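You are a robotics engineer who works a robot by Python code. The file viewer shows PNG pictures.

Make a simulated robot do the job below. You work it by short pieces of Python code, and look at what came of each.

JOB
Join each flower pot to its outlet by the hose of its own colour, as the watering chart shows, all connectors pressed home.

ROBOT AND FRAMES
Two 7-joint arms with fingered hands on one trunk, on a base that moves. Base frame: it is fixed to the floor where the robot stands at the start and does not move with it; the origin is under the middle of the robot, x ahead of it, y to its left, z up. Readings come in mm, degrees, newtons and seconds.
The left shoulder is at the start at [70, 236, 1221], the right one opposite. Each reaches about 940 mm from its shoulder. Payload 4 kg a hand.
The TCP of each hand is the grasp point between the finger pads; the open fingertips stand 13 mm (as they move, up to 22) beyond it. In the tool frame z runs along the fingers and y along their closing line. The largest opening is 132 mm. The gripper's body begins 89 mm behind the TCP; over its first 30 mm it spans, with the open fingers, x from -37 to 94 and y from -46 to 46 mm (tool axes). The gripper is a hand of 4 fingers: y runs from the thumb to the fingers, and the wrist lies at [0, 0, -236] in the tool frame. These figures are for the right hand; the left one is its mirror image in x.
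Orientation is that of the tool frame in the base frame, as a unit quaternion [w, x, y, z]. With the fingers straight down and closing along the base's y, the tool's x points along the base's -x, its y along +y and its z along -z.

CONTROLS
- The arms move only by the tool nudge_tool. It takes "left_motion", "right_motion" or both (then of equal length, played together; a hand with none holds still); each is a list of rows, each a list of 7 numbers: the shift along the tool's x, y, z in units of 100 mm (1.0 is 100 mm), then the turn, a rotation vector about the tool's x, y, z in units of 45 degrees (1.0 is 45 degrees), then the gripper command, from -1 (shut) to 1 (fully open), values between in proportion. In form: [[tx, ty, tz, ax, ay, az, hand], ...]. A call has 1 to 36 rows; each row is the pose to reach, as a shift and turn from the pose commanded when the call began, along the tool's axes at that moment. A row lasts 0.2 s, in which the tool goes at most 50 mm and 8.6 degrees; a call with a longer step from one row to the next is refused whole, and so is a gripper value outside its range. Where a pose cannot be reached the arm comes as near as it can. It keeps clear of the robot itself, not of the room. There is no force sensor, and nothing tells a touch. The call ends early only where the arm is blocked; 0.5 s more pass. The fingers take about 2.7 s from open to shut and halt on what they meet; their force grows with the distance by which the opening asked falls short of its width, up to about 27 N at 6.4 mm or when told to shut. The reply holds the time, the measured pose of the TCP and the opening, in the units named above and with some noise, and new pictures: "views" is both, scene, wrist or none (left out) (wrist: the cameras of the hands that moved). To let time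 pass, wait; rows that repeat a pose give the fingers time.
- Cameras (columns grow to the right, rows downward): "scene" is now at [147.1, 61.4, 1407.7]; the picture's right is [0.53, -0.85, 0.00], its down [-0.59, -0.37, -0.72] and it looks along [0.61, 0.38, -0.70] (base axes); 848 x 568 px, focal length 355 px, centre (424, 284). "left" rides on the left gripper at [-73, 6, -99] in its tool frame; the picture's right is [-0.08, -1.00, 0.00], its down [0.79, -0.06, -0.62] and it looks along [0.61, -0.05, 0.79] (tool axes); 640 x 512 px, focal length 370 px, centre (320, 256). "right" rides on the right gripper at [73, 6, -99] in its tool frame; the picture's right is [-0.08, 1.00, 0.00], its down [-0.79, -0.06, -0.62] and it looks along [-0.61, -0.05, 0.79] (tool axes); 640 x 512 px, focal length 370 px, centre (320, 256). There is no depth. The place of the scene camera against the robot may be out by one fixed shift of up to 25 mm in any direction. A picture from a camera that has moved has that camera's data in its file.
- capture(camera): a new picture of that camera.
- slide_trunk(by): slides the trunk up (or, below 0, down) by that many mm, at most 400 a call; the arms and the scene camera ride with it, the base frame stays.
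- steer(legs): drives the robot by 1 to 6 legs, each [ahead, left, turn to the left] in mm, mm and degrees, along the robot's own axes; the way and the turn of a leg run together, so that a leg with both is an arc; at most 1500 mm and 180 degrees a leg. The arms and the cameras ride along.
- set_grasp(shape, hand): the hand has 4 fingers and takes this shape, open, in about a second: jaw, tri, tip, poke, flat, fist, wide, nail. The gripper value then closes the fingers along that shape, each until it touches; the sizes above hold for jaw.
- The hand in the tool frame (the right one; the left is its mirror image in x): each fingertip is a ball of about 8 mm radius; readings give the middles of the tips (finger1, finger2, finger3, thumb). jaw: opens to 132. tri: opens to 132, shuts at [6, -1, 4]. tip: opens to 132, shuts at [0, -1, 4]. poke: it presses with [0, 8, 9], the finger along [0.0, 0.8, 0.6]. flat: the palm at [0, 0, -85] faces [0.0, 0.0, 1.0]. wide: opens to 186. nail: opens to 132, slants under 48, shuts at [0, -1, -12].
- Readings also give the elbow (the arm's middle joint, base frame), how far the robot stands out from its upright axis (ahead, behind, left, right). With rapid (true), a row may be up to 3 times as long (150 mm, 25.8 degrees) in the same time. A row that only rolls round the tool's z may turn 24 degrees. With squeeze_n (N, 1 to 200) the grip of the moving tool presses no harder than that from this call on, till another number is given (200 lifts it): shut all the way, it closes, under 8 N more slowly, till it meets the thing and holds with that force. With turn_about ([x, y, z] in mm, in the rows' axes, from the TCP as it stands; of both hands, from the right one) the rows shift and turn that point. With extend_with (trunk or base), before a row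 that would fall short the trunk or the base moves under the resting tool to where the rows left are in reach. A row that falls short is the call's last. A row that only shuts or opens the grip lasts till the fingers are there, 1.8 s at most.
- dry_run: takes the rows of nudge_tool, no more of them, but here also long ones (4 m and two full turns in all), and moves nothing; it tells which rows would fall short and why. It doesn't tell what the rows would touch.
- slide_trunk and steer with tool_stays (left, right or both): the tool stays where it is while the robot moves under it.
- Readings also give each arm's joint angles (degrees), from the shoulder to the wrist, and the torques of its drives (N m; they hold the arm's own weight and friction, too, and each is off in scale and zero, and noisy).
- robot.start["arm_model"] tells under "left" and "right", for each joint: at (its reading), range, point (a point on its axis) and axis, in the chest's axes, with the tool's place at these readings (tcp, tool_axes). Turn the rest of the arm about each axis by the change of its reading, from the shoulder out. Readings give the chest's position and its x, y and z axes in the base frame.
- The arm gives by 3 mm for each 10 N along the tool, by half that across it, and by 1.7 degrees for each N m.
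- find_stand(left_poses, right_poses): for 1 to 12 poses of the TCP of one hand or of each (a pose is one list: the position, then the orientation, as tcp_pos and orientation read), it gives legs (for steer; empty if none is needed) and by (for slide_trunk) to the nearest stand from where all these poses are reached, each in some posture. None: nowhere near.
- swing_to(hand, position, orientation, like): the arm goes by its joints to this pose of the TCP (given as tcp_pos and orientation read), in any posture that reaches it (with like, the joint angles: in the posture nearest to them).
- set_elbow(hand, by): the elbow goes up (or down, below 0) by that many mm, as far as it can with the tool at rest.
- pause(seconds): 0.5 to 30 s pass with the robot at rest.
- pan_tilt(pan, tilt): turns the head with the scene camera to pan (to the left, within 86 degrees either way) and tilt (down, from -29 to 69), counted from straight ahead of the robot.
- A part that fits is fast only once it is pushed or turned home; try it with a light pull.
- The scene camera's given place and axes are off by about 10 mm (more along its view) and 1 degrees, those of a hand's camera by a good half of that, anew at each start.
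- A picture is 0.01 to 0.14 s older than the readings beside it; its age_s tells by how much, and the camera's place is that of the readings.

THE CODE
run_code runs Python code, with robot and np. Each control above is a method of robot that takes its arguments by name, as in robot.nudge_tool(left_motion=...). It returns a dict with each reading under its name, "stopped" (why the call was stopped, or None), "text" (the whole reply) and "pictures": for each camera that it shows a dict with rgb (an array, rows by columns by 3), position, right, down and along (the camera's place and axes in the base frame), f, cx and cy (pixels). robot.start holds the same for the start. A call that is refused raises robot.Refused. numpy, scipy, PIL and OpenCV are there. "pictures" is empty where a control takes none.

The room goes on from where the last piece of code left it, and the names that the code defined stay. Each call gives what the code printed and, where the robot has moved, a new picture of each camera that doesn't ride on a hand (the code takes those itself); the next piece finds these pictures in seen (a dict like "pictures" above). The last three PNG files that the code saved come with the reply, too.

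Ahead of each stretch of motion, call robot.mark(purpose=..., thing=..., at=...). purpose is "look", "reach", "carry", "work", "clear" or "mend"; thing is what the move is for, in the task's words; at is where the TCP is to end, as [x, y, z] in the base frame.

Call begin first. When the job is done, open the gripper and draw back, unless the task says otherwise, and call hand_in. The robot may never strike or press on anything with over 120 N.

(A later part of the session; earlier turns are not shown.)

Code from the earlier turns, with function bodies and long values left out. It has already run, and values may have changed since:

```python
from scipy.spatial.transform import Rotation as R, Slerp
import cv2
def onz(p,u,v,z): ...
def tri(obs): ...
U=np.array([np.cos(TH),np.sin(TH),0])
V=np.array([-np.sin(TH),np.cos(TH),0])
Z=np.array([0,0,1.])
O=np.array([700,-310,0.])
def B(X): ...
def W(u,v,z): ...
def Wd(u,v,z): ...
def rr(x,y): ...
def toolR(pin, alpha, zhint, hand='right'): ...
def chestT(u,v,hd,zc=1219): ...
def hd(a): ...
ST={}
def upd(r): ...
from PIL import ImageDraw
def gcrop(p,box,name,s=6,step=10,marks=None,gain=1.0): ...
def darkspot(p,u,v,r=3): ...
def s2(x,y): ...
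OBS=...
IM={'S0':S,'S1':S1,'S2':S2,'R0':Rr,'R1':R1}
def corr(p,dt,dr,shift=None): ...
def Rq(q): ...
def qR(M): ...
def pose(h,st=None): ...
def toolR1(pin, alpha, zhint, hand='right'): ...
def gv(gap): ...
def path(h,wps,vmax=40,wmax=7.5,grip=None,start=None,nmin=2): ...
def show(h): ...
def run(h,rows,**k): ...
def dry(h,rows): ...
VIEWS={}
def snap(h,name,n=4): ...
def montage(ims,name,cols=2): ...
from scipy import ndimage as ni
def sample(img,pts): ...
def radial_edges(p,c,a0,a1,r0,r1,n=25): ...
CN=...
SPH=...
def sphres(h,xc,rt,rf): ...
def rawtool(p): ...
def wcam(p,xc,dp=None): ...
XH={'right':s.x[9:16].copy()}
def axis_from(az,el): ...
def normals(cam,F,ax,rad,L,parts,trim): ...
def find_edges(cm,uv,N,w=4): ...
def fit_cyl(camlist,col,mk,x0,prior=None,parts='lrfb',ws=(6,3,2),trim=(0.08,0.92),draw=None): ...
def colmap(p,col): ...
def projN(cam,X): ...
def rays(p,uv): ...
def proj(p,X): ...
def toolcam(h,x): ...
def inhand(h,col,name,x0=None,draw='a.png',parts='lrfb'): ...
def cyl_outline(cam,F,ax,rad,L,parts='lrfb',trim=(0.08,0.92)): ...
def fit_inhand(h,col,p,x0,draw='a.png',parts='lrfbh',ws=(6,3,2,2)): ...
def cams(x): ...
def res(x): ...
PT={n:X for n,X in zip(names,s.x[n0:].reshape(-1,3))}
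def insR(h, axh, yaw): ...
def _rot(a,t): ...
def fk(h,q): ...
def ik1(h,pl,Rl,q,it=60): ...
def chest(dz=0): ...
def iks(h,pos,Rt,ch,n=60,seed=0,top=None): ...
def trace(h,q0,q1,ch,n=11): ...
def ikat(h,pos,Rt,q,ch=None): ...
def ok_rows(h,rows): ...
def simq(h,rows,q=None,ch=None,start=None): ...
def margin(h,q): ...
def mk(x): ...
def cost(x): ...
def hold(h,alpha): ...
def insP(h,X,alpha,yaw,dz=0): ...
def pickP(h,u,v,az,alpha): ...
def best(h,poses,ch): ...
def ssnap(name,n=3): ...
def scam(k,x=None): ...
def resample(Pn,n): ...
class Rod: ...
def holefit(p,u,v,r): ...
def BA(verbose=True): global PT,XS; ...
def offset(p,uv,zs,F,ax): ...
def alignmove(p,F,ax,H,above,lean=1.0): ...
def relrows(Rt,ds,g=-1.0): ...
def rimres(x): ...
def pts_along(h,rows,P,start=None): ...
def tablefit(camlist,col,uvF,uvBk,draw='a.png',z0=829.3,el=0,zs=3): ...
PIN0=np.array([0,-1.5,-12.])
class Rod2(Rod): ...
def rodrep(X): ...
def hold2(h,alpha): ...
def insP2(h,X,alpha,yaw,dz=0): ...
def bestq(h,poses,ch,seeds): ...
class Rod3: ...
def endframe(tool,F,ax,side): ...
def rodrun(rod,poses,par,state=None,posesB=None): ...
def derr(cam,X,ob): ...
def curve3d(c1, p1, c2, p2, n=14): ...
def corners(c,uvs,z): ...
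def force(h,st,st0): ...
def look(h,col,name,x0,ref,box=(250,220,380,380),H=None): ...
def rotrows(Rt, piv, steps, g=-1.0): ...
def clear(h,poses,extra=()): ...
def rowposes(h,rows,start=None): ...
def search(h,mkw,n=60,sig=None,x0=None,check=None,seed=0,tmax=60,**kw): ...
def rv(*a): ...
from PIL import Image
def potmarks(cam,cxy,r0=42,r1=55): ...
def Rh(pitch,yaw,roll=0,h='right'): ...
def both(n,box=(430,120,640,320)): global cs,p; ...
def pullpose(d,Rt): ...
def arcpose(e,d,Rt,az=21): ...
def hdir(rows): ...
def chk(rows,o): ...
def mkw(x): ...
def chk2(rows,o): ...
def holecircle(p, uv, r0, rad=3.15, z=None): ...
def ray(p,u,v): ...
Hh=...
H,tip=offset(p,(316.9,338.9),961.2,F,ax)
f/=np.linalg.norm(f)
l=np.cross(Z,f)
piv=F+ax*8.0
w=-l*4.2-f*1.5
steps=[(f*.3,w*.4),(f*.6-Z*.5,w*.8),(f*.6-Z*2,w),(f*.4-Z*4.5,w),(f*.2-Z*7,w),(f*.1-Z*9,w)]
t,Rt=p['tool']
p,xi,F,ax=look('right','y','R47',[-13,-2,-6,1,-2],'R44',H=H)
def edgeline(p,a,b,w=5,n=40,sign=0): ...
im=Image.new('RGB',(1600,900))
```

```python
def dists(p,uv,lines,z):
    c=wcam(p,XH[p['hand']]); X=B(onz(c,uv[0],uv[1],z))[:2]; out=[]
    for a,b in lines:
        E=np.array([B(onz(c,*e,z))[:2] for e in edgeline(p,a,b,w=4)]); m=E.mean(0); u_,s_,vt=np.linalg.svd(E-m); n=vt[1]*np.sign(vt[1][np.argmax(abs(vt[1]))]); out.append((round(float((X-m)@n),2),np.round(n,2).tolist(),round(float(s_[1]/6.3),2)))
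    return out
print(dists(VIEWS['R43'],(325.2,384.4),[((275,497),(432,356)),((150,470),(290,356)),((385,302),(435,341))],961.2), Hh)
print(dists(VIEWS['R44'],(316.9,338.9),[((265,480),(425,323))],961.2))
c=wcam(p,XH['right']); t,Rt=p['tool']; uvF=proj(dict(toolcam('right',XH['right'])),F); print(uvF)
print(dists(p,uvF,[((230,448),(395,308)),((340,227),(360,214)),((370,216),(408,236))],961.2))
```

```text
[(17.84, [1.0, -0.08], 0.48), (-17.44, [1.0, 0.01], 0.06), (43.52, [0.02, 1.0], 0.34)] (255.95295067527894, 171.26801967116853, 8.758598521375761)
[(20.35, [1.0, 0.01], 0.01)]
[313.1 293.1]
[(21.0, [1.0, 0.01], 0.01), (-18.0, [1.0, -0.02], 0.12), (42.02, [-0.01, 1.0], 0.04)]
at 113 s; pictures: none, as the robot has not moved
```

```python
t,Rt=p['tool']
r=run('right',relrows(Rt,[-Z*1.2,-Z*2.4,-Z*3.2]),squeeze_n=20)
p,xi,F,ax=look('right','y','R48',xi,'R44',H=H)
uvF=proj(dict(toolcam('right',XH['right'])),F); print(uvF)
print(dists(p,uvF,[((230,448),(395,308)),((340,227),(360,214)),((370,216),(408,236))],961.2))
print(dists(VIEWS['R43'],(325.2,384.4),[((275,505),(436,352)),((150,470),(290,356)),((388,305),(432,338))],961.2))
gcrop(VIEWS['R43'],(280,280,460,420),'c.png',6,gain=1.3);
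```

```text
t 113.7 stopped None tcp [401.7 209.8 973.8] z [0.739, -0.67, -0.068] gap 4.4 
 q [101.7, 11.1, -126.1, 40.0, -29.3, -41.4, -128.9] elbow [-116.4  372.7 1073.7] chest [-444.3  746.4 1019.5] 
 tips [[23.2, 77.1, 4.3], [0.0, 10.9, -9.5], [-22.9, 79.0, 3.2], [0.4, -13.2, -11.6]] 
 tau [10.61, 1.34, 2.77, -0.57, -1.47, 2.53, -0.17]
in hand: F,alpha,beta [-12.27, -1.81, -6.08, 1.93, -2.0] sd [0.28, 0.06, 0.19, 1.04, 0.19] rms 0.29 | pinch 12.5 behind face, axis offset [0.18, 0.12, 5.5] pin tip [-22.26, -2.16, -5.74]
force fwd 0.6 left 0.8 up 17.5 | lean fwd -1.9 left 0.9 | face above top 0.6, fwd 0.6 left 0.7
[313.3 292.7]
[(20.99, [1.0, 0.01], 0.01), (-19.29, [1.0, -0.06], 0.21), (42.06, [-0.01, 1.0], 0.04)]
[(18.67, [1.0, -0.04], 0.5), (-17.44, [1.0, 0.01], 0.06), (43.39, [-0.01, 1.0], 0.3)]
at 114 s; pictures: scene, b.png, a.png, c.png
```

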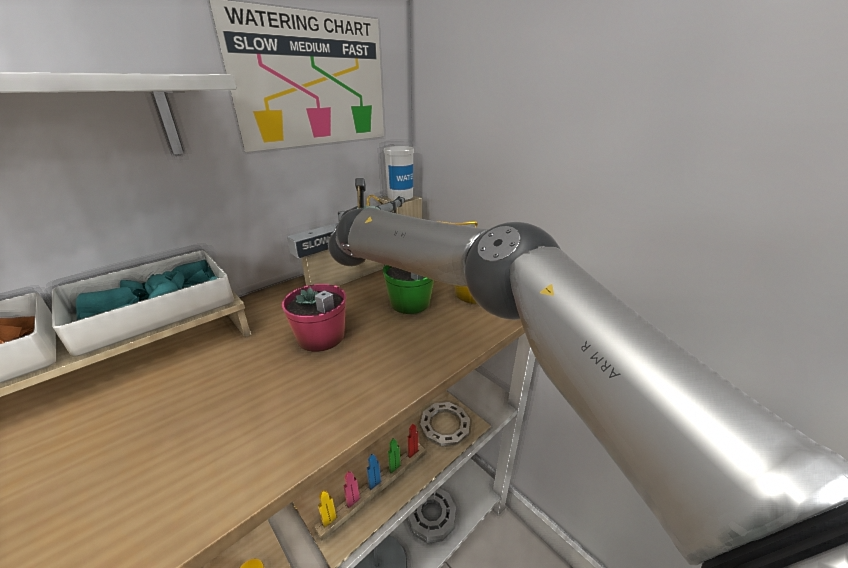

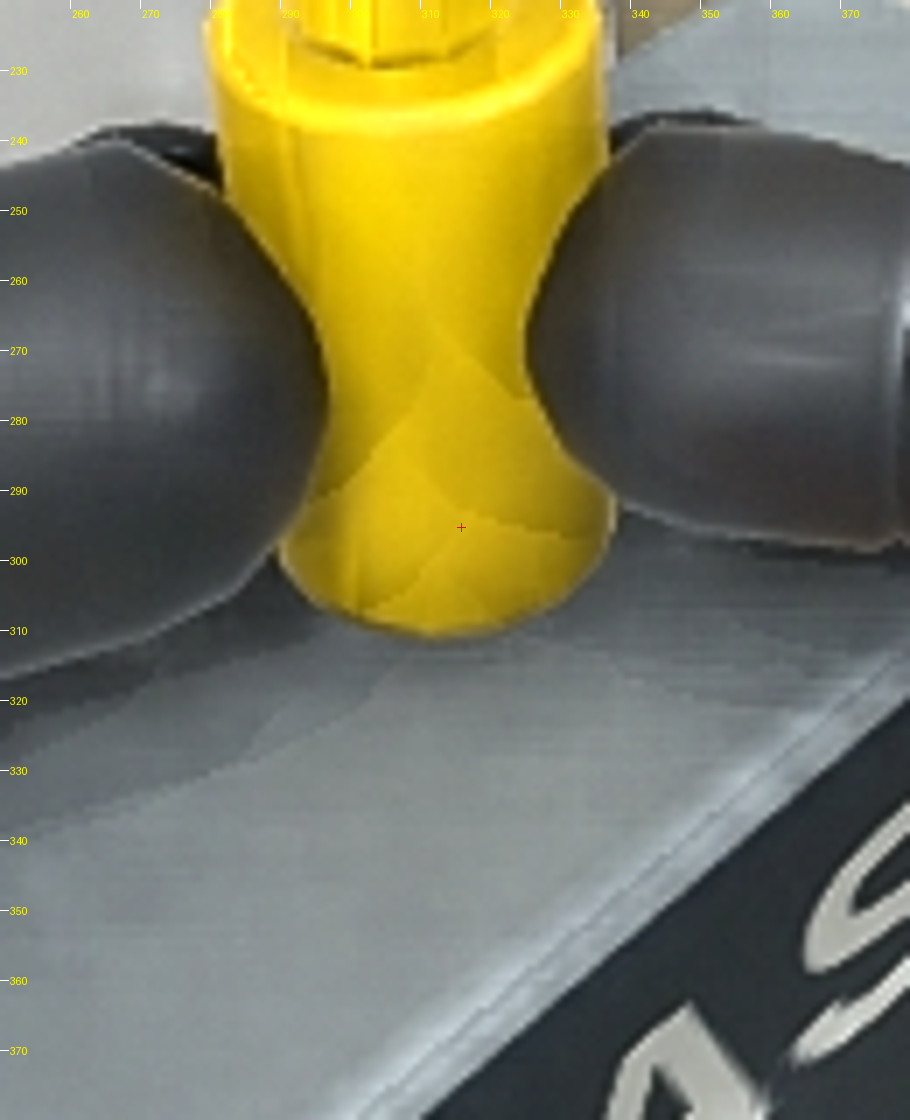

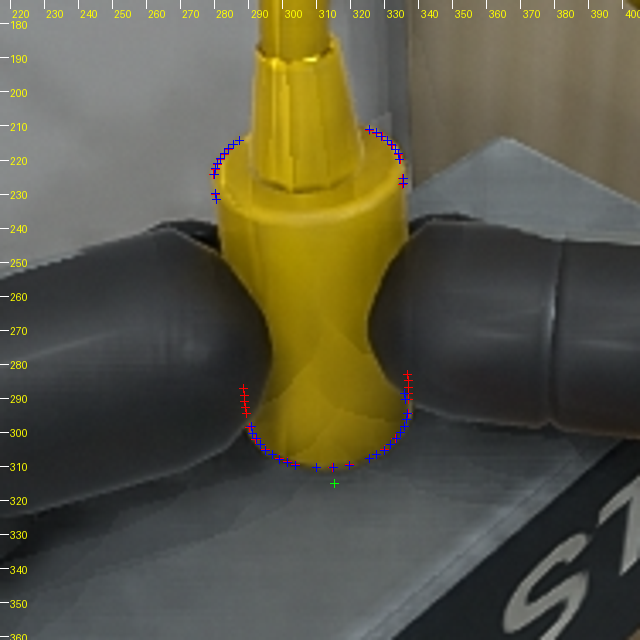

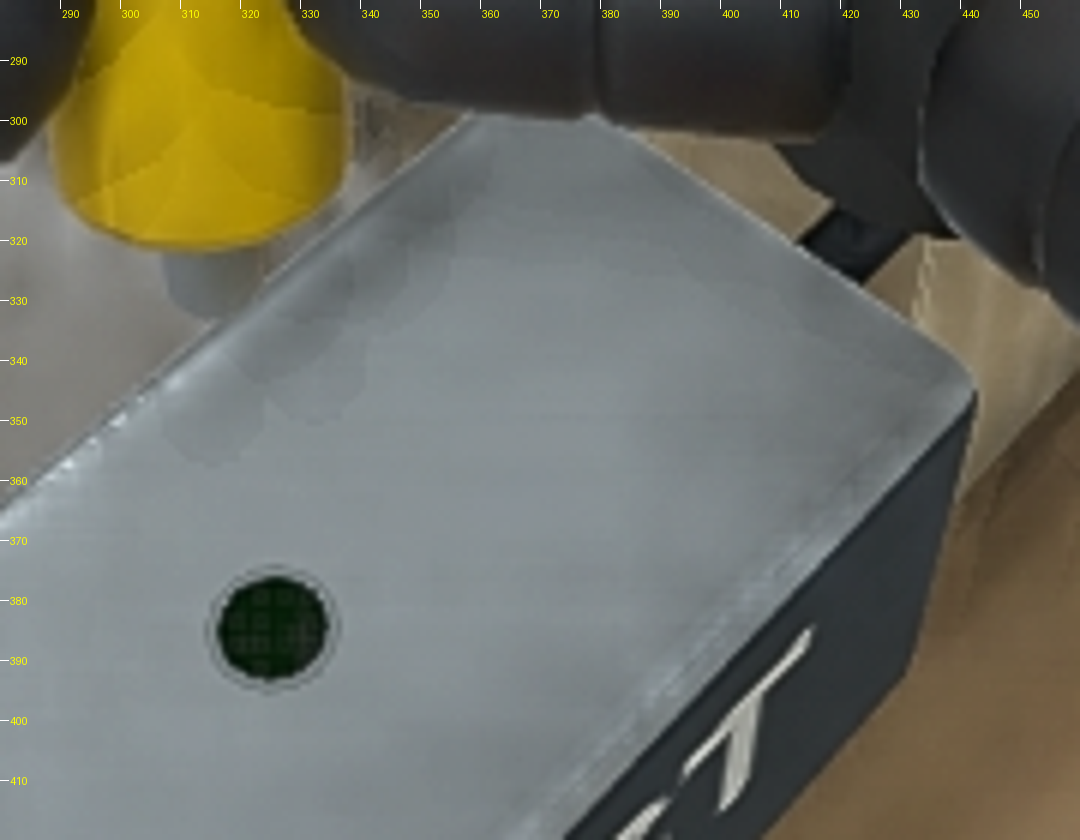

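```python
t,Rt=p['tool']
robot.mark(purpose='work',thing='light pull on the yellow connector in the FAST outlet',at=[float(v) for v in t])
r=run('right',relrows(Rt,[Z*5,Z*11,Z*14.5,Z*15.5]))
p,xi,F,ax=look('right','y','R49',xi,'R44',H=H)
uvF=proj(dict(toolcam('right',XH['right'])),F); print(uvF)
print(dists(p,uvF,[((230,448),(395,308)),((370,216),(408,236))],961.2))
```

```text
t 114.7 stopped None tcp [401.8 210.  973. ] z [0.74, -0.668, -0.082] gap 4.4 
 q [102.6, 11.3, -125.9, 40.8, -30.5, -40.8, -129.1] elbow [-115.3  370.3 1077.6] chest [-441.7  745.3 1019.4] 
 tips [[23.2, 77.1, 4.3], [0.0, 10.9, -9.5], [-22.9, 79.0, 3.2], [0.4, -13.2, -11.6]] 
 tau [28.34, 0.81, 4.96, -6.62, 1.66, -0.62, -0.03]
in hand: F,alpha,beta [-12.74, -1.59, -6.26, 0.77, -1.5] sd [0.27, 0.05, 0.18, 1.06, 0.18] rms 0.27 | pinch 12.8 behind face, axis offset [0.07, 0.24, 5.57] pin tip [-22.73, -1.86, -6.12]
force fwd -2.1 left -0.7 up -1.0 | lean fwd -3.9 left -0.2 | face above top 0.8, fwd 0.7 left 0.2
[314.2 294.2]
[(21.22, [1.0, 0.0], 0.02), (42.06, [-0.01, 1.0], 0.05)]
at 115 s; pictures: scene, b.png, a.png
```

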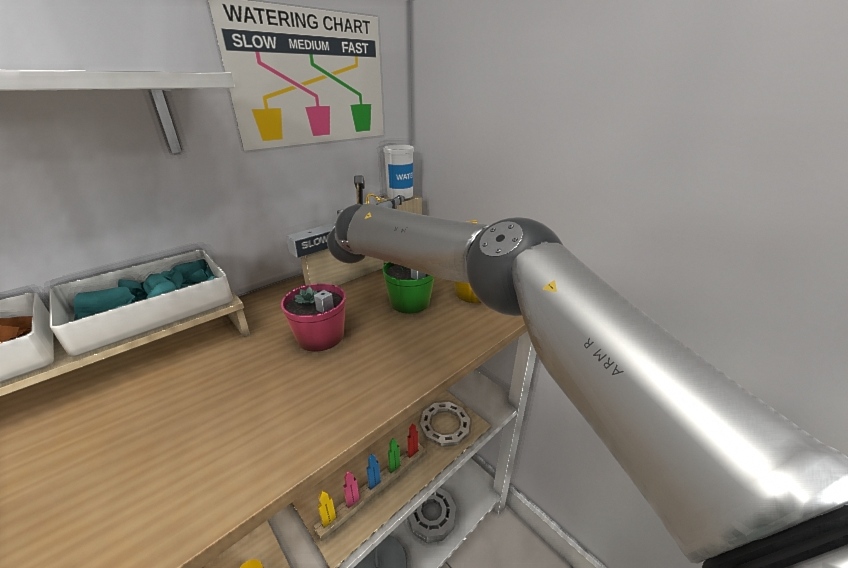

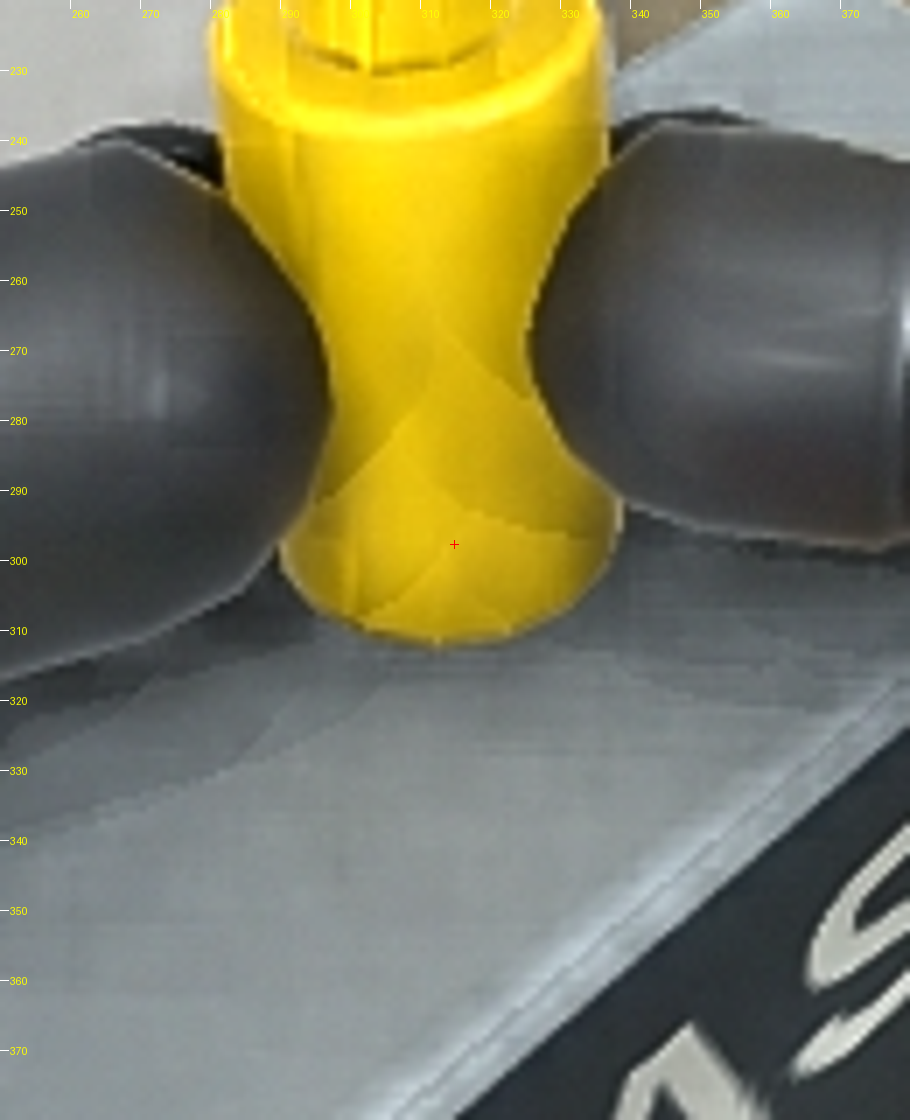

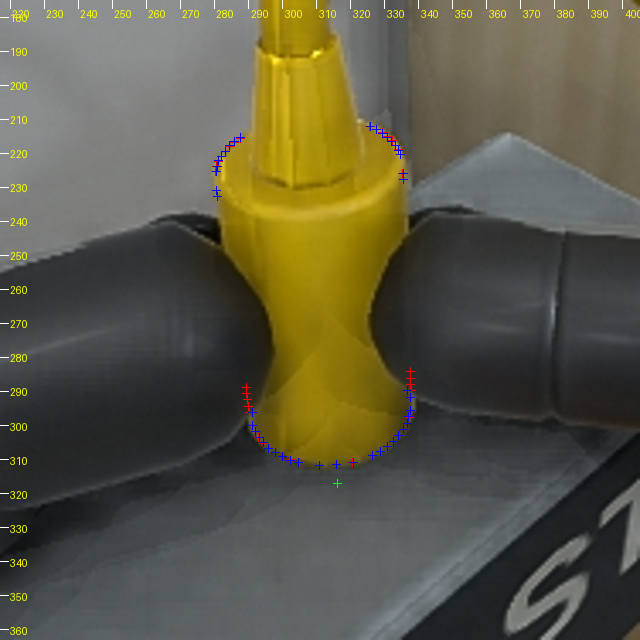

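```python
t,Rt=p['tool']
r=run('right',relrows(Rt,[Z*2.2-f*.6]))
p,xi,F,ax=look('right','y','R50',xi,'R44',H=H)
uvF=proj(dict(toolcam('right',XH['right'])),F); print(uvF)
print(dists(p,uvF,[((230,448),(395,308)),((370,216),(408,236))],961.2))
```

```text
t 115.1 stopped None tcp [401.9 210.  973.3] z [0.741, -0.667, -0.084] gap 4.5 
 q [102.8, 11.4, -125.9, 41.2, -30.7, -40.9, -129.0] elbow [-122.9  371.9 1079. ] chest [-441.4  745.7 1019.2] 
 tips [[23.2, 77.1, 4.3], [0.0, 10.9, -9.5], [-22.9, 79.0, 3.2], [0.4, -13.2, -11.6]] 
 tau [30.77, 0.81, 5.8, -7.05, 2.01, -1.13, -0.03]
in hand: F,alpha,beta [-13.01, -1.61, -6.15, 0.37, -1.5] sd [0.28, 0.05, 0.18, 1.11, 0.18] rms 0.32 | pinch 13.0 behind face, axis offset [0.03, 0.23, 5.77] pin tip [-23.01, -1.87, -6.08]
force fwd -0.2 left -0.4 up -3.7 | lean fwd -4.4 left -0.3 | face above top 0.9, fwd 0.8 left 0.2
[314.2 294.6]
[(21.4, [1.0, -0.02], 0.44), (41.95, [-0.01, 1.0], 0.04)]
at 115 s; pictures: scene, b.png, a.png
```

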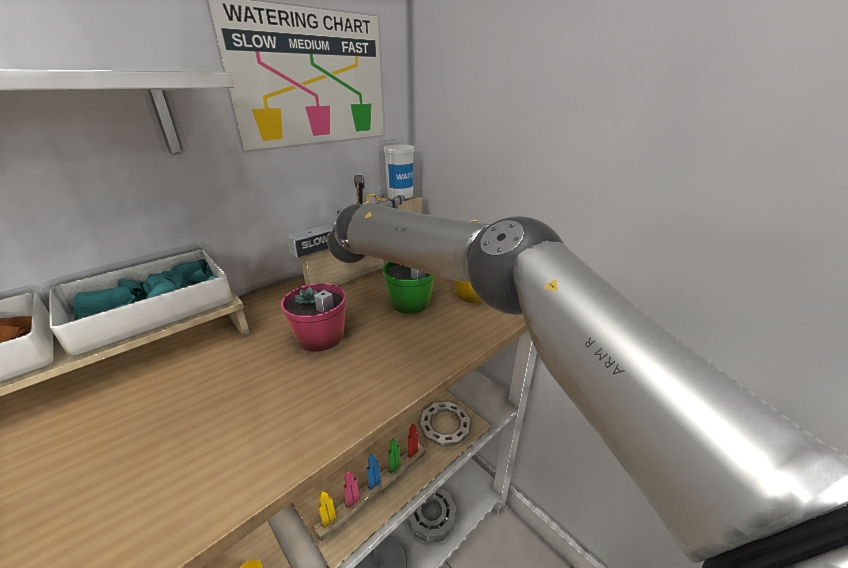

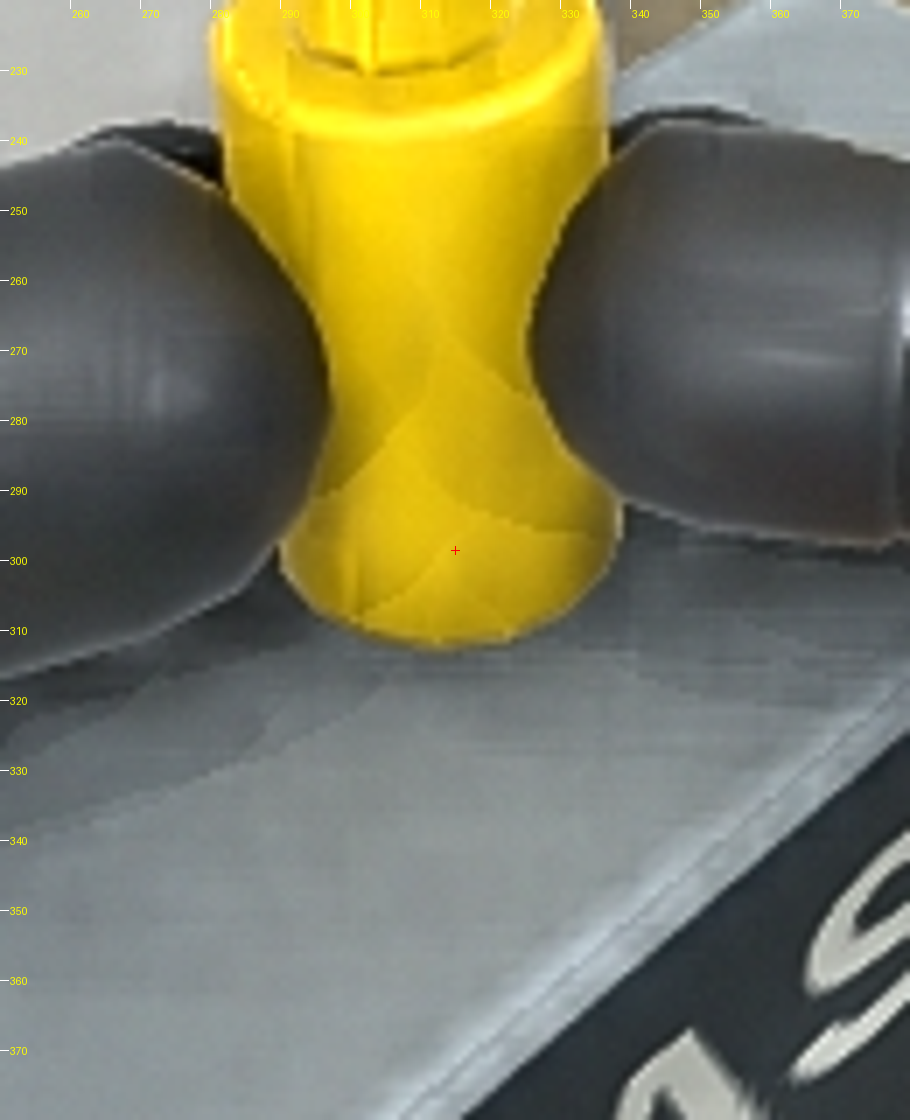

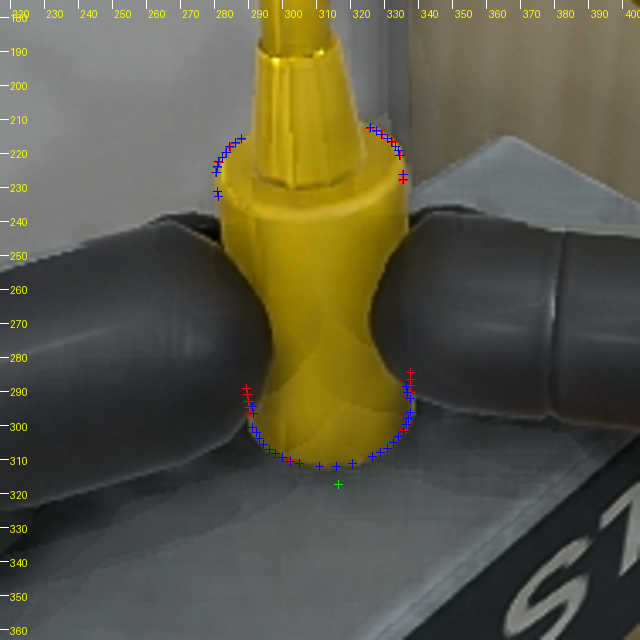

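```python
PT['fast_meas']=H
print(list(IM.keys()))
def topview(cam,rgb,ulim,vlim,z,s=3):
    us=np.arange(ulim[1],ulim[0],-1/s); vs=np.arange(vlim[1],vlim[0],-1/s); UU,VV=np.meshgrid(us,vs,indexing='ij')
    X=O+UU[...,None]*U+VV[...,None]*V+z*Z; D=X-cam['position']; dz=D@cam['along']
    px=cam['cx']+cam['f']*(D@cam['right'])/dz-.5; py=cam['cy']+cam['f']*(D@cam['down'])/dz-.5
    im=Image.fromarray(cv2.remap(rgb,px.astype(np.float32),py.astype(np.float32),cv2.INTER_CUBIC)); d=ImageDraw.Draw(im)
    for u in range(int(np.ceil(ulim[0]/50))*50,ulim[1],50): d.line([0,(ulim[1]-u)*s,10,(ulim[1]-u)*s],fill='white'); d.text((12,(ulim[1]-u)*s-5),'u%d'%u,fill='yellow')
    for v in range(int(np.ceil(vlim[0]/50))*50,vlim[1],50): d.line([(vlim[1]-v)*s,0,(vlim[1]-v)*s,10],fill='white'); d.text(((vlim[1]-v)*s-10,12),'v%d'%v,fill='yellow')
    return im
for n in IM:
    try:
        cs=scam(n); uv=proj(cs,W(120,1000,822)); print(n,np.round(uv),round(np.linalg.norm(W(120,1000,822)-cs['position'])))
    except Exception as e: print(n,e)
```

```text
['S0', 'S1', 'S2', 'R0', 'R1', 'S8', 'S9', 'S11', 'S17', 'S19', 'S20', 'S21', 'S22', 'S23', 'S24', 'S33', 'S30', 'S31', 'S34', 'S35', 'S36', 'S37', 'S38', 'S39', 'S40', 'S41', 'S42', 'S43']
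S0 [293. 285.] 908
S1 [446. 332.] 755
S2 [ 67. 613.] 810
R0 'R0'
R1 'R1'
S8 [-246.  699.] 687
S9 [-247.  700.] 688
S11 [-246.  700.] 689
S17 [-248.  700.] 687
S19 [-245.  700.] 688
S20 [-245.  700.] 688
S21 [-246.  700.] 689
S22 [-245.  700.] 688
S23 [-245.  700.] 689
S24 [-247.  701.] 689
S33 [-248.  700.] 688
S30 [-248.  700.] 688
S31 [-249.  700.] 687
S34 [-246.  701.] 689
S35 [-249.  700.] 686
S36 [-249.  700.] 686
S37 [-247.  700.] 687
S38 [-249.  698.] 687
S39 [-249.  699.] 687
S40 [-250.  699.] 687
S41 [-250.  700.] 687
S42 [-250.  700.] 687
S43 [-246.  701.] 687
at 115 s; pictures: none, as the robot has not moved
```

```python
topview(scam('S1'),IM['S1']['rgb'],(-20,340),(820,1220),824,3).save('a.png')
gcrop(IM['S1'],(340,260,520,400),'b.png',7);
```

```text
at 115 s; pictures: a.png, b.png
```

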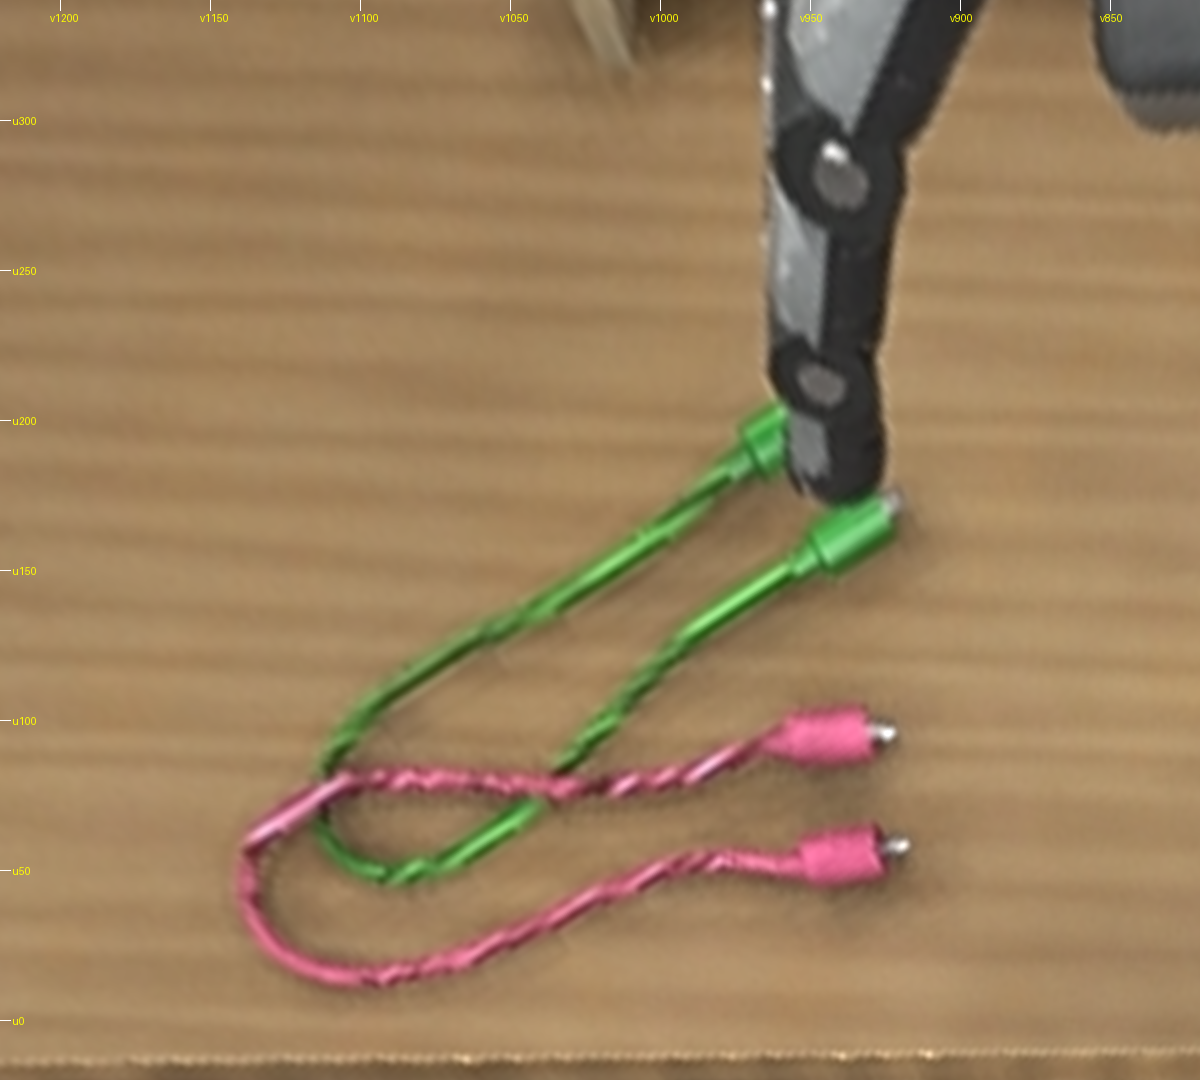

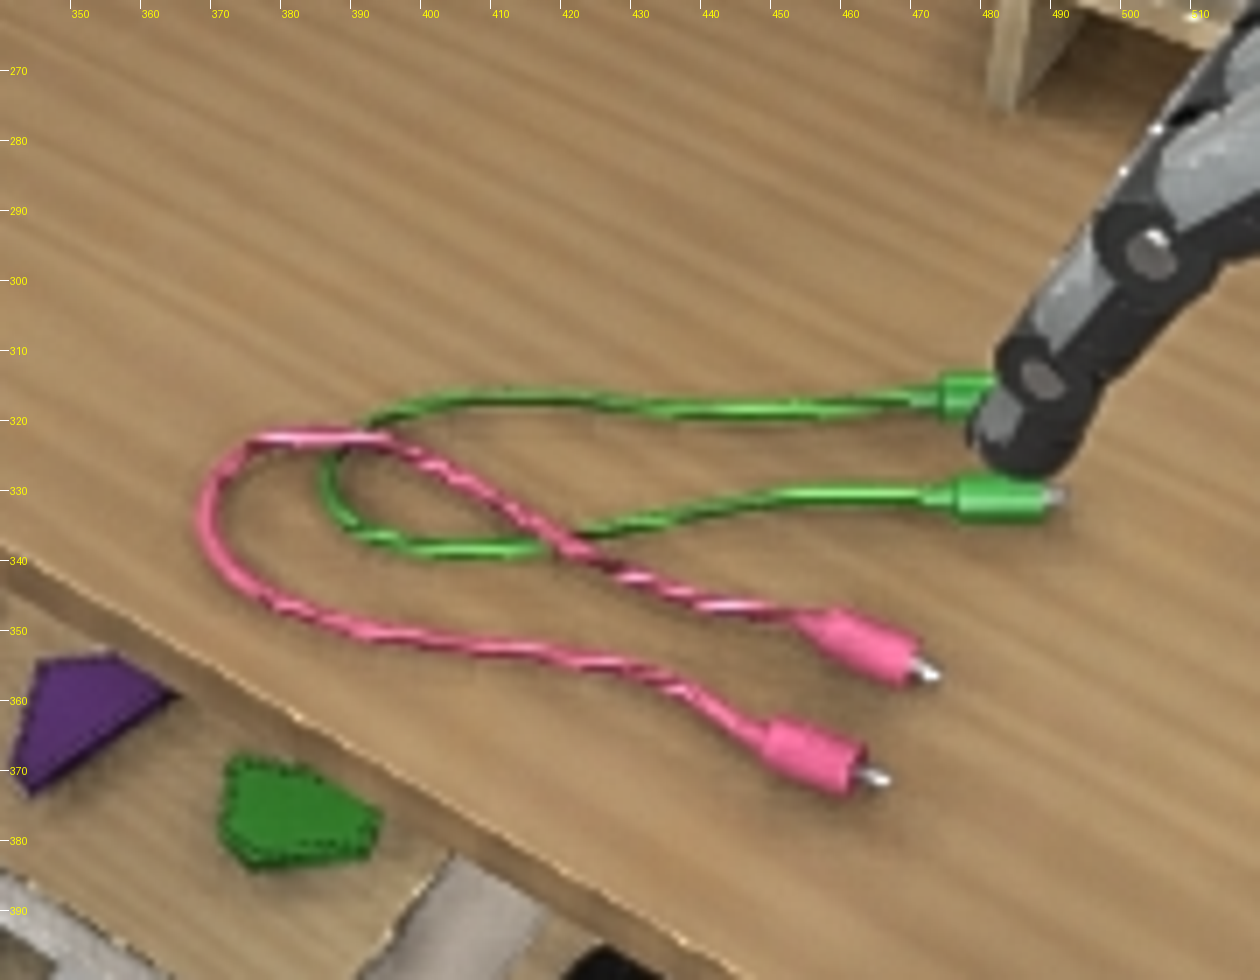

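```python
print(ST['robot x, y, heading'], B([*ST['robot x, y, heading'][:2],0]), {k:v for k,v in ST.items() if 'stands' in k or 'out' in k})
def sols(h,pos,Rt,ch,q7,n=14,seed=0):
    c,Rc=ch; rs=np.random.RandomState(seed); out=[]
    for k in range(n):
        q0=np.array([rs.uniform(70,160),rs.uniform(0,90),rs.uniform(-140,-20),rs.uniform(30,110),rs.uniform(-70,30),rs.uniform(-50,50),q7])
        q,ok=ik1(h,Rc.T@(pos-c),Rc.T@Rt,q0,40)
        if ok and abs(q[6]-q7)<100: out.append((min(margin(h,q),q[3]-15),q,B(c+Rc@fk(h,q)[2][3])))
    return sorted(out,key=lambda a:-a[0])
def pickpose(u,v,pin,al=0): Rt=toolR1(hd(pin),al,-Z); return W(u,v,829)-Rt@PIN0,Rt
PO={'g2':(pickpose(200,965,-56),80),'p2':(pickpose(115,945,-83),80),
 'gpot+25':(insP('right',PT['gsock'],2,25),160),'gpot+10':(insP('right',PT['gsock'],2,10),160),'gpot+10n':(insP('right',PT['gsock'],2,10),-150),'gpot-20n':(insP('right',PT['gsock'],2,-20),-150),
 'ppot+25':(insP('right',PT['psock'],2,25),160),'ppot+45':(insP('right',PT['psock'],2,45),160),'ppot+10n':(insP('right',PT['psock'],2,10),-150),
 'gfree':(pickpose(80,450,90),-80),'med':(insP('right',PT['med'],4,-30),-130),'medP':(insP('right',PT['med'],4,-30),160),'slow':(insP('right',PT['slow'],4,-50),-130)}
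for stand in [(-443,744,-15),(-443,744,10),(-420,820,0),(-400,880,-10)]:
    ch=chestT(*stand,1022); print(stand)
    for k,((pos,Rt),q7) in PO.items():
        s=sols('right',pos,Rt,ch,q7); print('  ',k,(round(s[0][0]),s[0][1].round().tolist(),s[0][2].round().tolist()) if s else None)
```

```text
[34.2, 244.8, 4.6] [-445.   743.7    0. ] {'stands out': [970.0, 288.0, 538.0, 385.0], "right joints allow a turn about the tool's z of": [360.0, -60.0]}
(-443, 744, -15)
   g2 None
   p2 None
   gpot+25 (32, [37.0, 43.0, -2.0, 83.0, -52.0, 8.0, 138.0], [-327.0, 224.0, 837.0])
   gpot+10 (34, [29.0, 34.0, 7.0, 97.0, -46.0, -14.0, 138.0], [-332.0, 264.0, 786.0])
   gpot+10n (7, [-53.0, 124.0, 19.0, 98.0, 36.0, -9.0, -165.0], [-339.0, 178.0, 1122.0])
   gpot-20n (12, [-54.0, 130.0, 28.0, 110.0, 19.0, -55.0, -159.0], [-305.0, 196.0, 1136.0])
   ppot+25 (30, [32.0, 17.0, 1.0, 103.0, -54.0, -21.0, 135.0], [-271.0, 348.0, 755.0])
   ppot+45 (26, [44.0, 31.0, -13.0, 86.0, -58.0, 9.0, 138.0], [-261.0, 270.0, 826.0])
   ppot+10n (2, [119.0, 42.0, -145.0, 113.0, 31.0, -37.0, -169.0], [-257.0, 220.0, 1130.0])
   gfree (12, [129.0, 16.0, -135.0, 90.0, -57.0, 37.0, -35.0], [-191.0, 351.0, 1218.0])
   med (27, [104.0, 18.0, -120.0, 57.0, -20.0, -45.0, -138.0], [-138.0, 334.0, 1086.0])
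   medP (34, [70.0, 17.0, -57.0, 57.0, 17.0, -46.0, 138.0], [-145.0, 338.0, 922.0])
   slow (18, [92.0, -2.0, -96.0, 33.0, -24.0, -68.0, -154.0], [-94.0, 449.0, 1030.0])
(-443, 744, 10)
   g2 None
   p2 (4, [112.0, -19.0, -117.0, 46.0, -80.0, 39.0, 156.0], [-64.0, 711.0, 1131.0])
   gpot+25 (15, [142.0, 121.0, -123.0, 101.0, -30.0, 22.0, 157.0], [-362.0, 201.0, 888.0])
   gpot+10 (20, [2.0, 34.0, 59.0, 109.0, -64.0, -13.0, 141.0], [-270.0, 312.0, 751.0])
   gpot+10n (2, [22.0, 117.0, -66.0, 111.0, 44.0, -5.0, -170.0], [-316.0, 197.0, 1148.0])
   gpot-20n (0, [2.0, 119.0, -46.0, 125.0, 43.0, -53.0, -172.0], [-266.0, 215.0, 1173.0])
   ppot+25 (19, [-7.0, 44.0, 33.0, 123.0, -41.0, -12.0, 153.0], [-292.0, 272.0, 782.0])
   ppot+45 (21, [-3.0, 54.0, 31.0, 108.0, -47.0, 17.0, 151.0], [-269.0, 239.0, 829.0])
   ppot+10n (0, [-34.0, 144.0, -31.0, 128.0, 76.0, -44.0, -172.0], [-126.0, 339.0, 1233.0])
   gfree (15, [-28.0, 132.0, 22.0, 114.0, -63.0, 28.0, -31.0], [-155.0, 299.0, 1221.0])
   med (20, [113.0, 64.0, -123.0, 88.0, -15.0, -59.0, -152.0], [-117.0, 255.0, 1075.0])
   medP (28, [48.0, 58.0, -39.0, 88.0, 16.0, -59.0, 144.0], [-123.0, 271.0, 906.0])
   slow (28, [90.0, 44.0, -84.0, 72.0, -55.0, -87.0, -131.0], [-29.0, 354.0, 1024.0])
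(-420, 820, 0)
   g2 None
   p2 (6, [114.0, -16.0, -110.0, 60.0, -78.0, 34.0, 158.0], [-51.0, 705.0, 1148.0])
   gpot+25 (28, [5.0, 58.0, 34.0, 82.0, -56.0, 22.0, 139.0], [-312.0, 277.0, 858.0])
   gpot+10 (30, [3.0, 47.0, 42.0, 97.0, -52.0, -1.0, 142.0], [-319.0, 314.0, 801.0])
   gpot+10n (10, [-6.0, 114.0, -39.0, 98.0, 47.0, 2.0, -162.0], [-315.0, 256.0, 1140.0])
   gpot-20n (0, [-0.0, 110.0, -32.0, 116.0, 30.0, -42.0, -172.0], [-326.0, 249.0, 1123.0])
   ppot+25 (25, [9.0, 40.0, 27.0, 112.0, -53.0, -6.0, 147.0], [-283.0, 350.0, 771.0])
   ppot+45 (16, [10.0, 68.0, 4.0, 98.0, -32.0, 30.0, 156.0], [-300.0, 260.0, 899.0])
   ppot+10n (3, [-31.0, 134.0, -20.0, 121.0, 58.0, -31.0, -169.0], [-209.0, 323.0, 1206.0])
   gfree (8, [-32.0, 139.0, 22.0, 108.0, -57.0, 31.0, -39.0], [-185.0, 363.0, 1235.0])
   med (19, [110.0, 55.0, -122.0, 80.0, -10.0, -50.0, -153.0], [-138.0, 314.0, 1080.0])
   medP (33, [52.0, 47.0, -35.0, 80.0, 11.0, -49.0, 139.0], [-139.0, 342.0, 887.0])
   slow (33, [99.0, 35.0, -101.0, 66.0, -51.0, -74.0, -126.0], [-54.0, 406.0, 1062.0])
(-400, 880, -10)
   g2 None
   p2 (5, [115.0, -18.0, -107.0, 65.0, -78.0, 32.0, 156.0], [-62.0, 714.0, 1153.0])
   gpot+25 (24, [35.0, 69.0, -16.0, 69.0, -36.0, 39.0, 148.0], [-333.0, 300.0, 931.0])
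   gpot+10 (23, [15.0, 62.0, 10.0, 86.0, -34.0, 13.0, 149.0], [-359.0, 319.0, 875.0])
   gpot+10n (3, [-39.0, 103.0, 12.0, 87.0, 28.0, 15.0, -169.0], [-359.0, 289.0, 1066.0])
   gpot-20n (1, [-32.0, 107.0, 6.0, 106.0, 23.0, -33.0, -171.0], [-352.0, 293.0, 1093.0])
   ppot+25 (20, [25.0, 33.0, 20.0, 100.0, -64.0, -5.0, 139.0], [-263.0, 415.0, 775.0])
   ppot+45 (19, [42.0, 65.0, -30.0, 85.0, -33.0, 39.0, 153.0], [-301.0, 309.0, 921.0])
   ppot+10n (3, [-38.0, 125.0, 1.0, 113.0, 43.0, -19.0, -169.0], [-279.0, 327.0, 1157.0])
   gfree (7, [128.0, 45.0, -130.0, 95.0, -77.0, 25.0, -56.0], [-198.0, 372.0, 1168.0])
   med (19, [105.0, 43.0, -120.0, 68.0, -6.0, -40.0, -153.0], [-149.0, 374.0, 1077.0])
   medP (36, [59.0, 36.0, -37.0, 68.0, 6.0, -40.0, 136.0], [-147.0, 405.0, 892.0])
   slow (39, [100.0, 26.0, -107.0, 59.0, -39.0, -65.0, -133.0], [-79.0, 455.0, 1069.0])
at 115 s; pictures: none, as the robot has not moved
```

```python
print(CN); print(XH); print({k:(len(v),v[:2]) for k,v in SPH.items()}); print(len(OBS),OBS[:3] if isinstance(OBS,list) else list(OBS.items())[:2])
show('left')
ch=chest()
def pickL(u,v,pin,al=0): Rt=toolR1(hd(pin),al,-Z,'left'); return W(u,v,829)-Rt@PIN0,Rt
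def insL(X,yaw,dz=0,al=2): return insP('left',X,al,yaw,dz)
for k,(pos,Rt) in {'g2':pickL(211,971,-56),'p2':pickL(115,945,-83),'hang':insL(W(110,420,1350),-55),'waitg':insL(PT['gsock'],-45,260),'gpot':insL(PT['gsock'],-45),'ppot':insL(PT['psock'],-40)}.items():
    s=iks('left',pos,Rt,ch,40); print(k)
    for q,e,m in s: print('   ',q.round().tolist(),B(e).round().tolist(),round(m))
```

```text
{'right': (array([ 73.2,   5.6, -98.7]), array([[-0.1, -0.8, -0.6],
       [ 1. , -0.1, -0. ],
       [-0. , -0.6,  0.8]])), 'left': (array([-73.2,   5.6, -98.7]), array([[-0.1,  0.8,  0.6],
       [-1. , -0.1, -0. ],
       [ 0. , -0.6,  0.8]]))}
{'right': array([ 1.7,  0.6, 14.3,  0.6, -0.3,  0.3,  0. ,  0. ])}
{'right': (6, [('t', array([[245.7, 216.7],
       [247.8, 217.8],
       [249.9, 218.8],
       [252. , 219.9],
       [253.9, 221.4],
       [255.6, 223.1],
       [257.5, 224.5],
       [258.9, 226.4],
       [260.2, 228.3],
       [261.6, 230.3],
       [262.6, 232.4],
       [263. , 234.7],
       [263.8, 236.9],
       [264.4, 239.1],
       [264.9, 241.4],
       [265.1, 243.7],
       [265.1, 246. ],
       [265.1, 248.3],
       [265. , 250.6],
       [264.8, 252.9],
       [263.9, 255.1],
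       [262.8, 257.2],
       [261.9, 259.3],
       [260.9, 261.3],
       [259.8, 263.4]]), [0, -25.3, 4.2]), ('f', array([[379.4, 256.8],
       [377.4, 255.8],
       [375.7, 254.4],
       [374.1, 253. ],
       [372.4, 251.6],
       [370.7, 250.2],
       [369.2, 248.6],
       [367.9, 246.8],
       [366.9, 244.8],
       [366. , 242.7],
       [365.1, 240.7],
       [364.3, 238.5],
       [364. , 236.3],
       [363.3, 234. ],
       [363.9, 231.7],
       [364. , 229.4],
       [364.2, 227.1],
       [365.2, 225. ],
       [365.9, 222.8],
       [367. , 220.7],
       [368. , 218.6],
       [369.3, 216.6],
       [370.8, 214.8],
       [372.5, 213.1],
       [374.5, 211.8]]), [0, 23, 4.9])])}
13 [('slow', [('S2', (409.80055865921787, 307.63407821229055)), ('R0', (403.0424304141209, 466.69732971260464)), ('S8', (310.0105431309904, 234.3664536741214)), ('R20', (142.97934290236316, 245.59092397533158)), ('R23', (550.4987484355444, 160.38208474879312))]), ('med', [('S2', (436.6769107429182, 300.2723142704436)), ('R0', (357.6448007774539, 475.36297376093296)), ('S8', (341.0735294117647, 225.5029411764706)), ('R22', (396.98581787161436, 179.98859031776496)), ('R20', (213.59169960474307, 219.57931488801057))])]
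t 115.1 stopped None tcp [ -13.  1101.6  984.6] z [-0.002, -0.001, -1.0] gap 131.8 
 q [16.9, 143.9, -5.8, 119.5, -73.0, 52.0, -153.6] elbow [-316.  1171.4 1297.6] chest [-441.4  745.7 1019.2] 
 tips [[-23.5, 74.1, 5.1], [0.3, 73.8, 5.2], [22.5, 72.7, 5.1], [0.0, -76.0, 4.2]] 
 tau [5.5, 10.95, 4.48, -5.35, -0.27, 0.24, 0.02]
g2
    [122.0, 46.0, -123.0, 82.0, -84.0, 23.0, -10.0] [-36.0, 1120.0, 1142.0] 0
    [-58.0, 134.0, 56.0, 82.0, -83.0, 23.0, -10.0] [-36.0, 1120.0, 1143.0] 1
    [113.0, -16.0, 107.0, 83.0, 83.0, 23.0, 74.0] [-27.0, 806.0, 1144.0] 1
    [-46.0, 141.0, 33.0, 87.0, -66.0, 34.0, -3.0] [-51.0, 1095.0, 1196.0] 6
    [134.0, 39.0, -147.0, 87.0, -66.0, 34.0, -3.0] [-51.0, 1095.0, 1196.0] 0
    [126.0, -12.0, 127.0, 88.0, 62.0, 36.0, 65.0] [-46.0, 836.0, 1205.0] 11
p2
    [131.0, 53.0, -126.0, 109.0, -81.0, 21.0, -19.0] [-72.0, 1163.0, 1155.0] 3
    [-48.0, 127.0, 53.0, 109.0, -81.0, 22.0, -18.0] [-73.0, 1162.0, 1157.0] 3
    [-32.0, 139.0, 26.0, 112.0, -58.0, 30.0, -12.0] [-99.0, 1122.0, 1234.0] 8
    [135.0, -23.0, 131.0, 112.0, 56.0, 31.0, 28.0] [-108.0, 781.0, 1239.0] 0
    [145.0, -13.0, 147.0, 114.0, 35.0, 35.0, 21.0] [-124.0, 839.0, 1286.0] 0
hang
    [98.0, -15.0, -14.0, 72.0, -61.0, -59.0, 164.0] [-26.0, 777.0, 1095.0] 8
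    [112.0, 2.0, -45.0, 73.0, -58.0, -35.0, -168.0] [-15.0, 865.0, 1170.0] 4
    [126.0, 10.0, -70.0, 75.0, -48.0, -19.0, -149.0] [-44.0, 913.0, 1233.0] 23
    [141.0, 11.0, -95.0, 78.0, -34.0, -8.0, -132.0] [-96.0, 934.0, 1289.0] 29
    [165.0, -0.0, -136.0, 80.0, -3.0, 0.0, -100.0] [-217.0, 903.0, 1350.0] 5
waitg
    [97.0, -22.0, -56.0, 45.0, -16.0, -41.0, 160.0] [-59.0, 726.0, 1077.0] 1
    [110.0, -20.0, -77.0, 42.0, -25.0, -32.0, -169.0] [-68.0, 737.0, 1132.0] 3
    [117.0, -20.0, -92.0, 42.0, -27.0, -25.0, -151.0] [-84.0, 737.0, 1162.0] 3
    [125.0, -23.0, -109.0, 42.0, -26.0, -17.0, -131.0] [-108.0, 731.0, 1187.0] 0
gpot
    [58.0, -23.0, -56.0, 55.0, 18.0, -31.0, 119.0] [-95.0, 731.0, 869.0] 0
    [81.0, -14.0, -91.0, 56.0, 8.0, -40.0, 170.0] [-33.0, 759.0, 965.0] 2
    [89.0, -15.0, -102.0, 56.0, 3.0, -41.0, -171.0] [-31.0, 755.0, 1007.0] 1
    [106.0, -23.0, -127.0, 56.0, -10.0, -39.0, -128.0] [-64.0, 724.0, 1087.0] 0
ppot
    [30.0, -14.0, -32.0, 97.0, 12.0, -42.0, 87.0] [-159.0, 809.0, 744.0] 9
    [40.0, -0.0, -46.0, 97.0, 15.0, -45.0, 108.0] [-89.0, 871.0, 769.0] 23
    [55.0, 11.0, -64.0, 97.0, 17.0, -48.0, 131.0] [-25.0, 919.0, 832.0] 34
    [81.0, 18.0, -93.0, 97.0, 14.0, -53.0, 167.0] [27.0, 944.0, 965.0] 5
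    [97.0, 16.0, -110.0, 97.0, 9.0, -55.0, -170.0] [30.0, 931.0, 1049.0] 2
    [110.0, 10.0, -124.0, 98.0, 3.0, -56.0, -147.0] [13.0, 902.0, 1121.0] 23
    [119.0, 2.0, -134.0, 98.0, -3.0, -56.0, -128.0] [-15.0, 866.0, 1171.0] 13
    [129.0, -10.0, -145.0, 97.0, -10.0, -55.0, -102.0] [-68.0, 807.0, 1214.0] 2
at 115 s; pictures: none, as the robot has not moved
```

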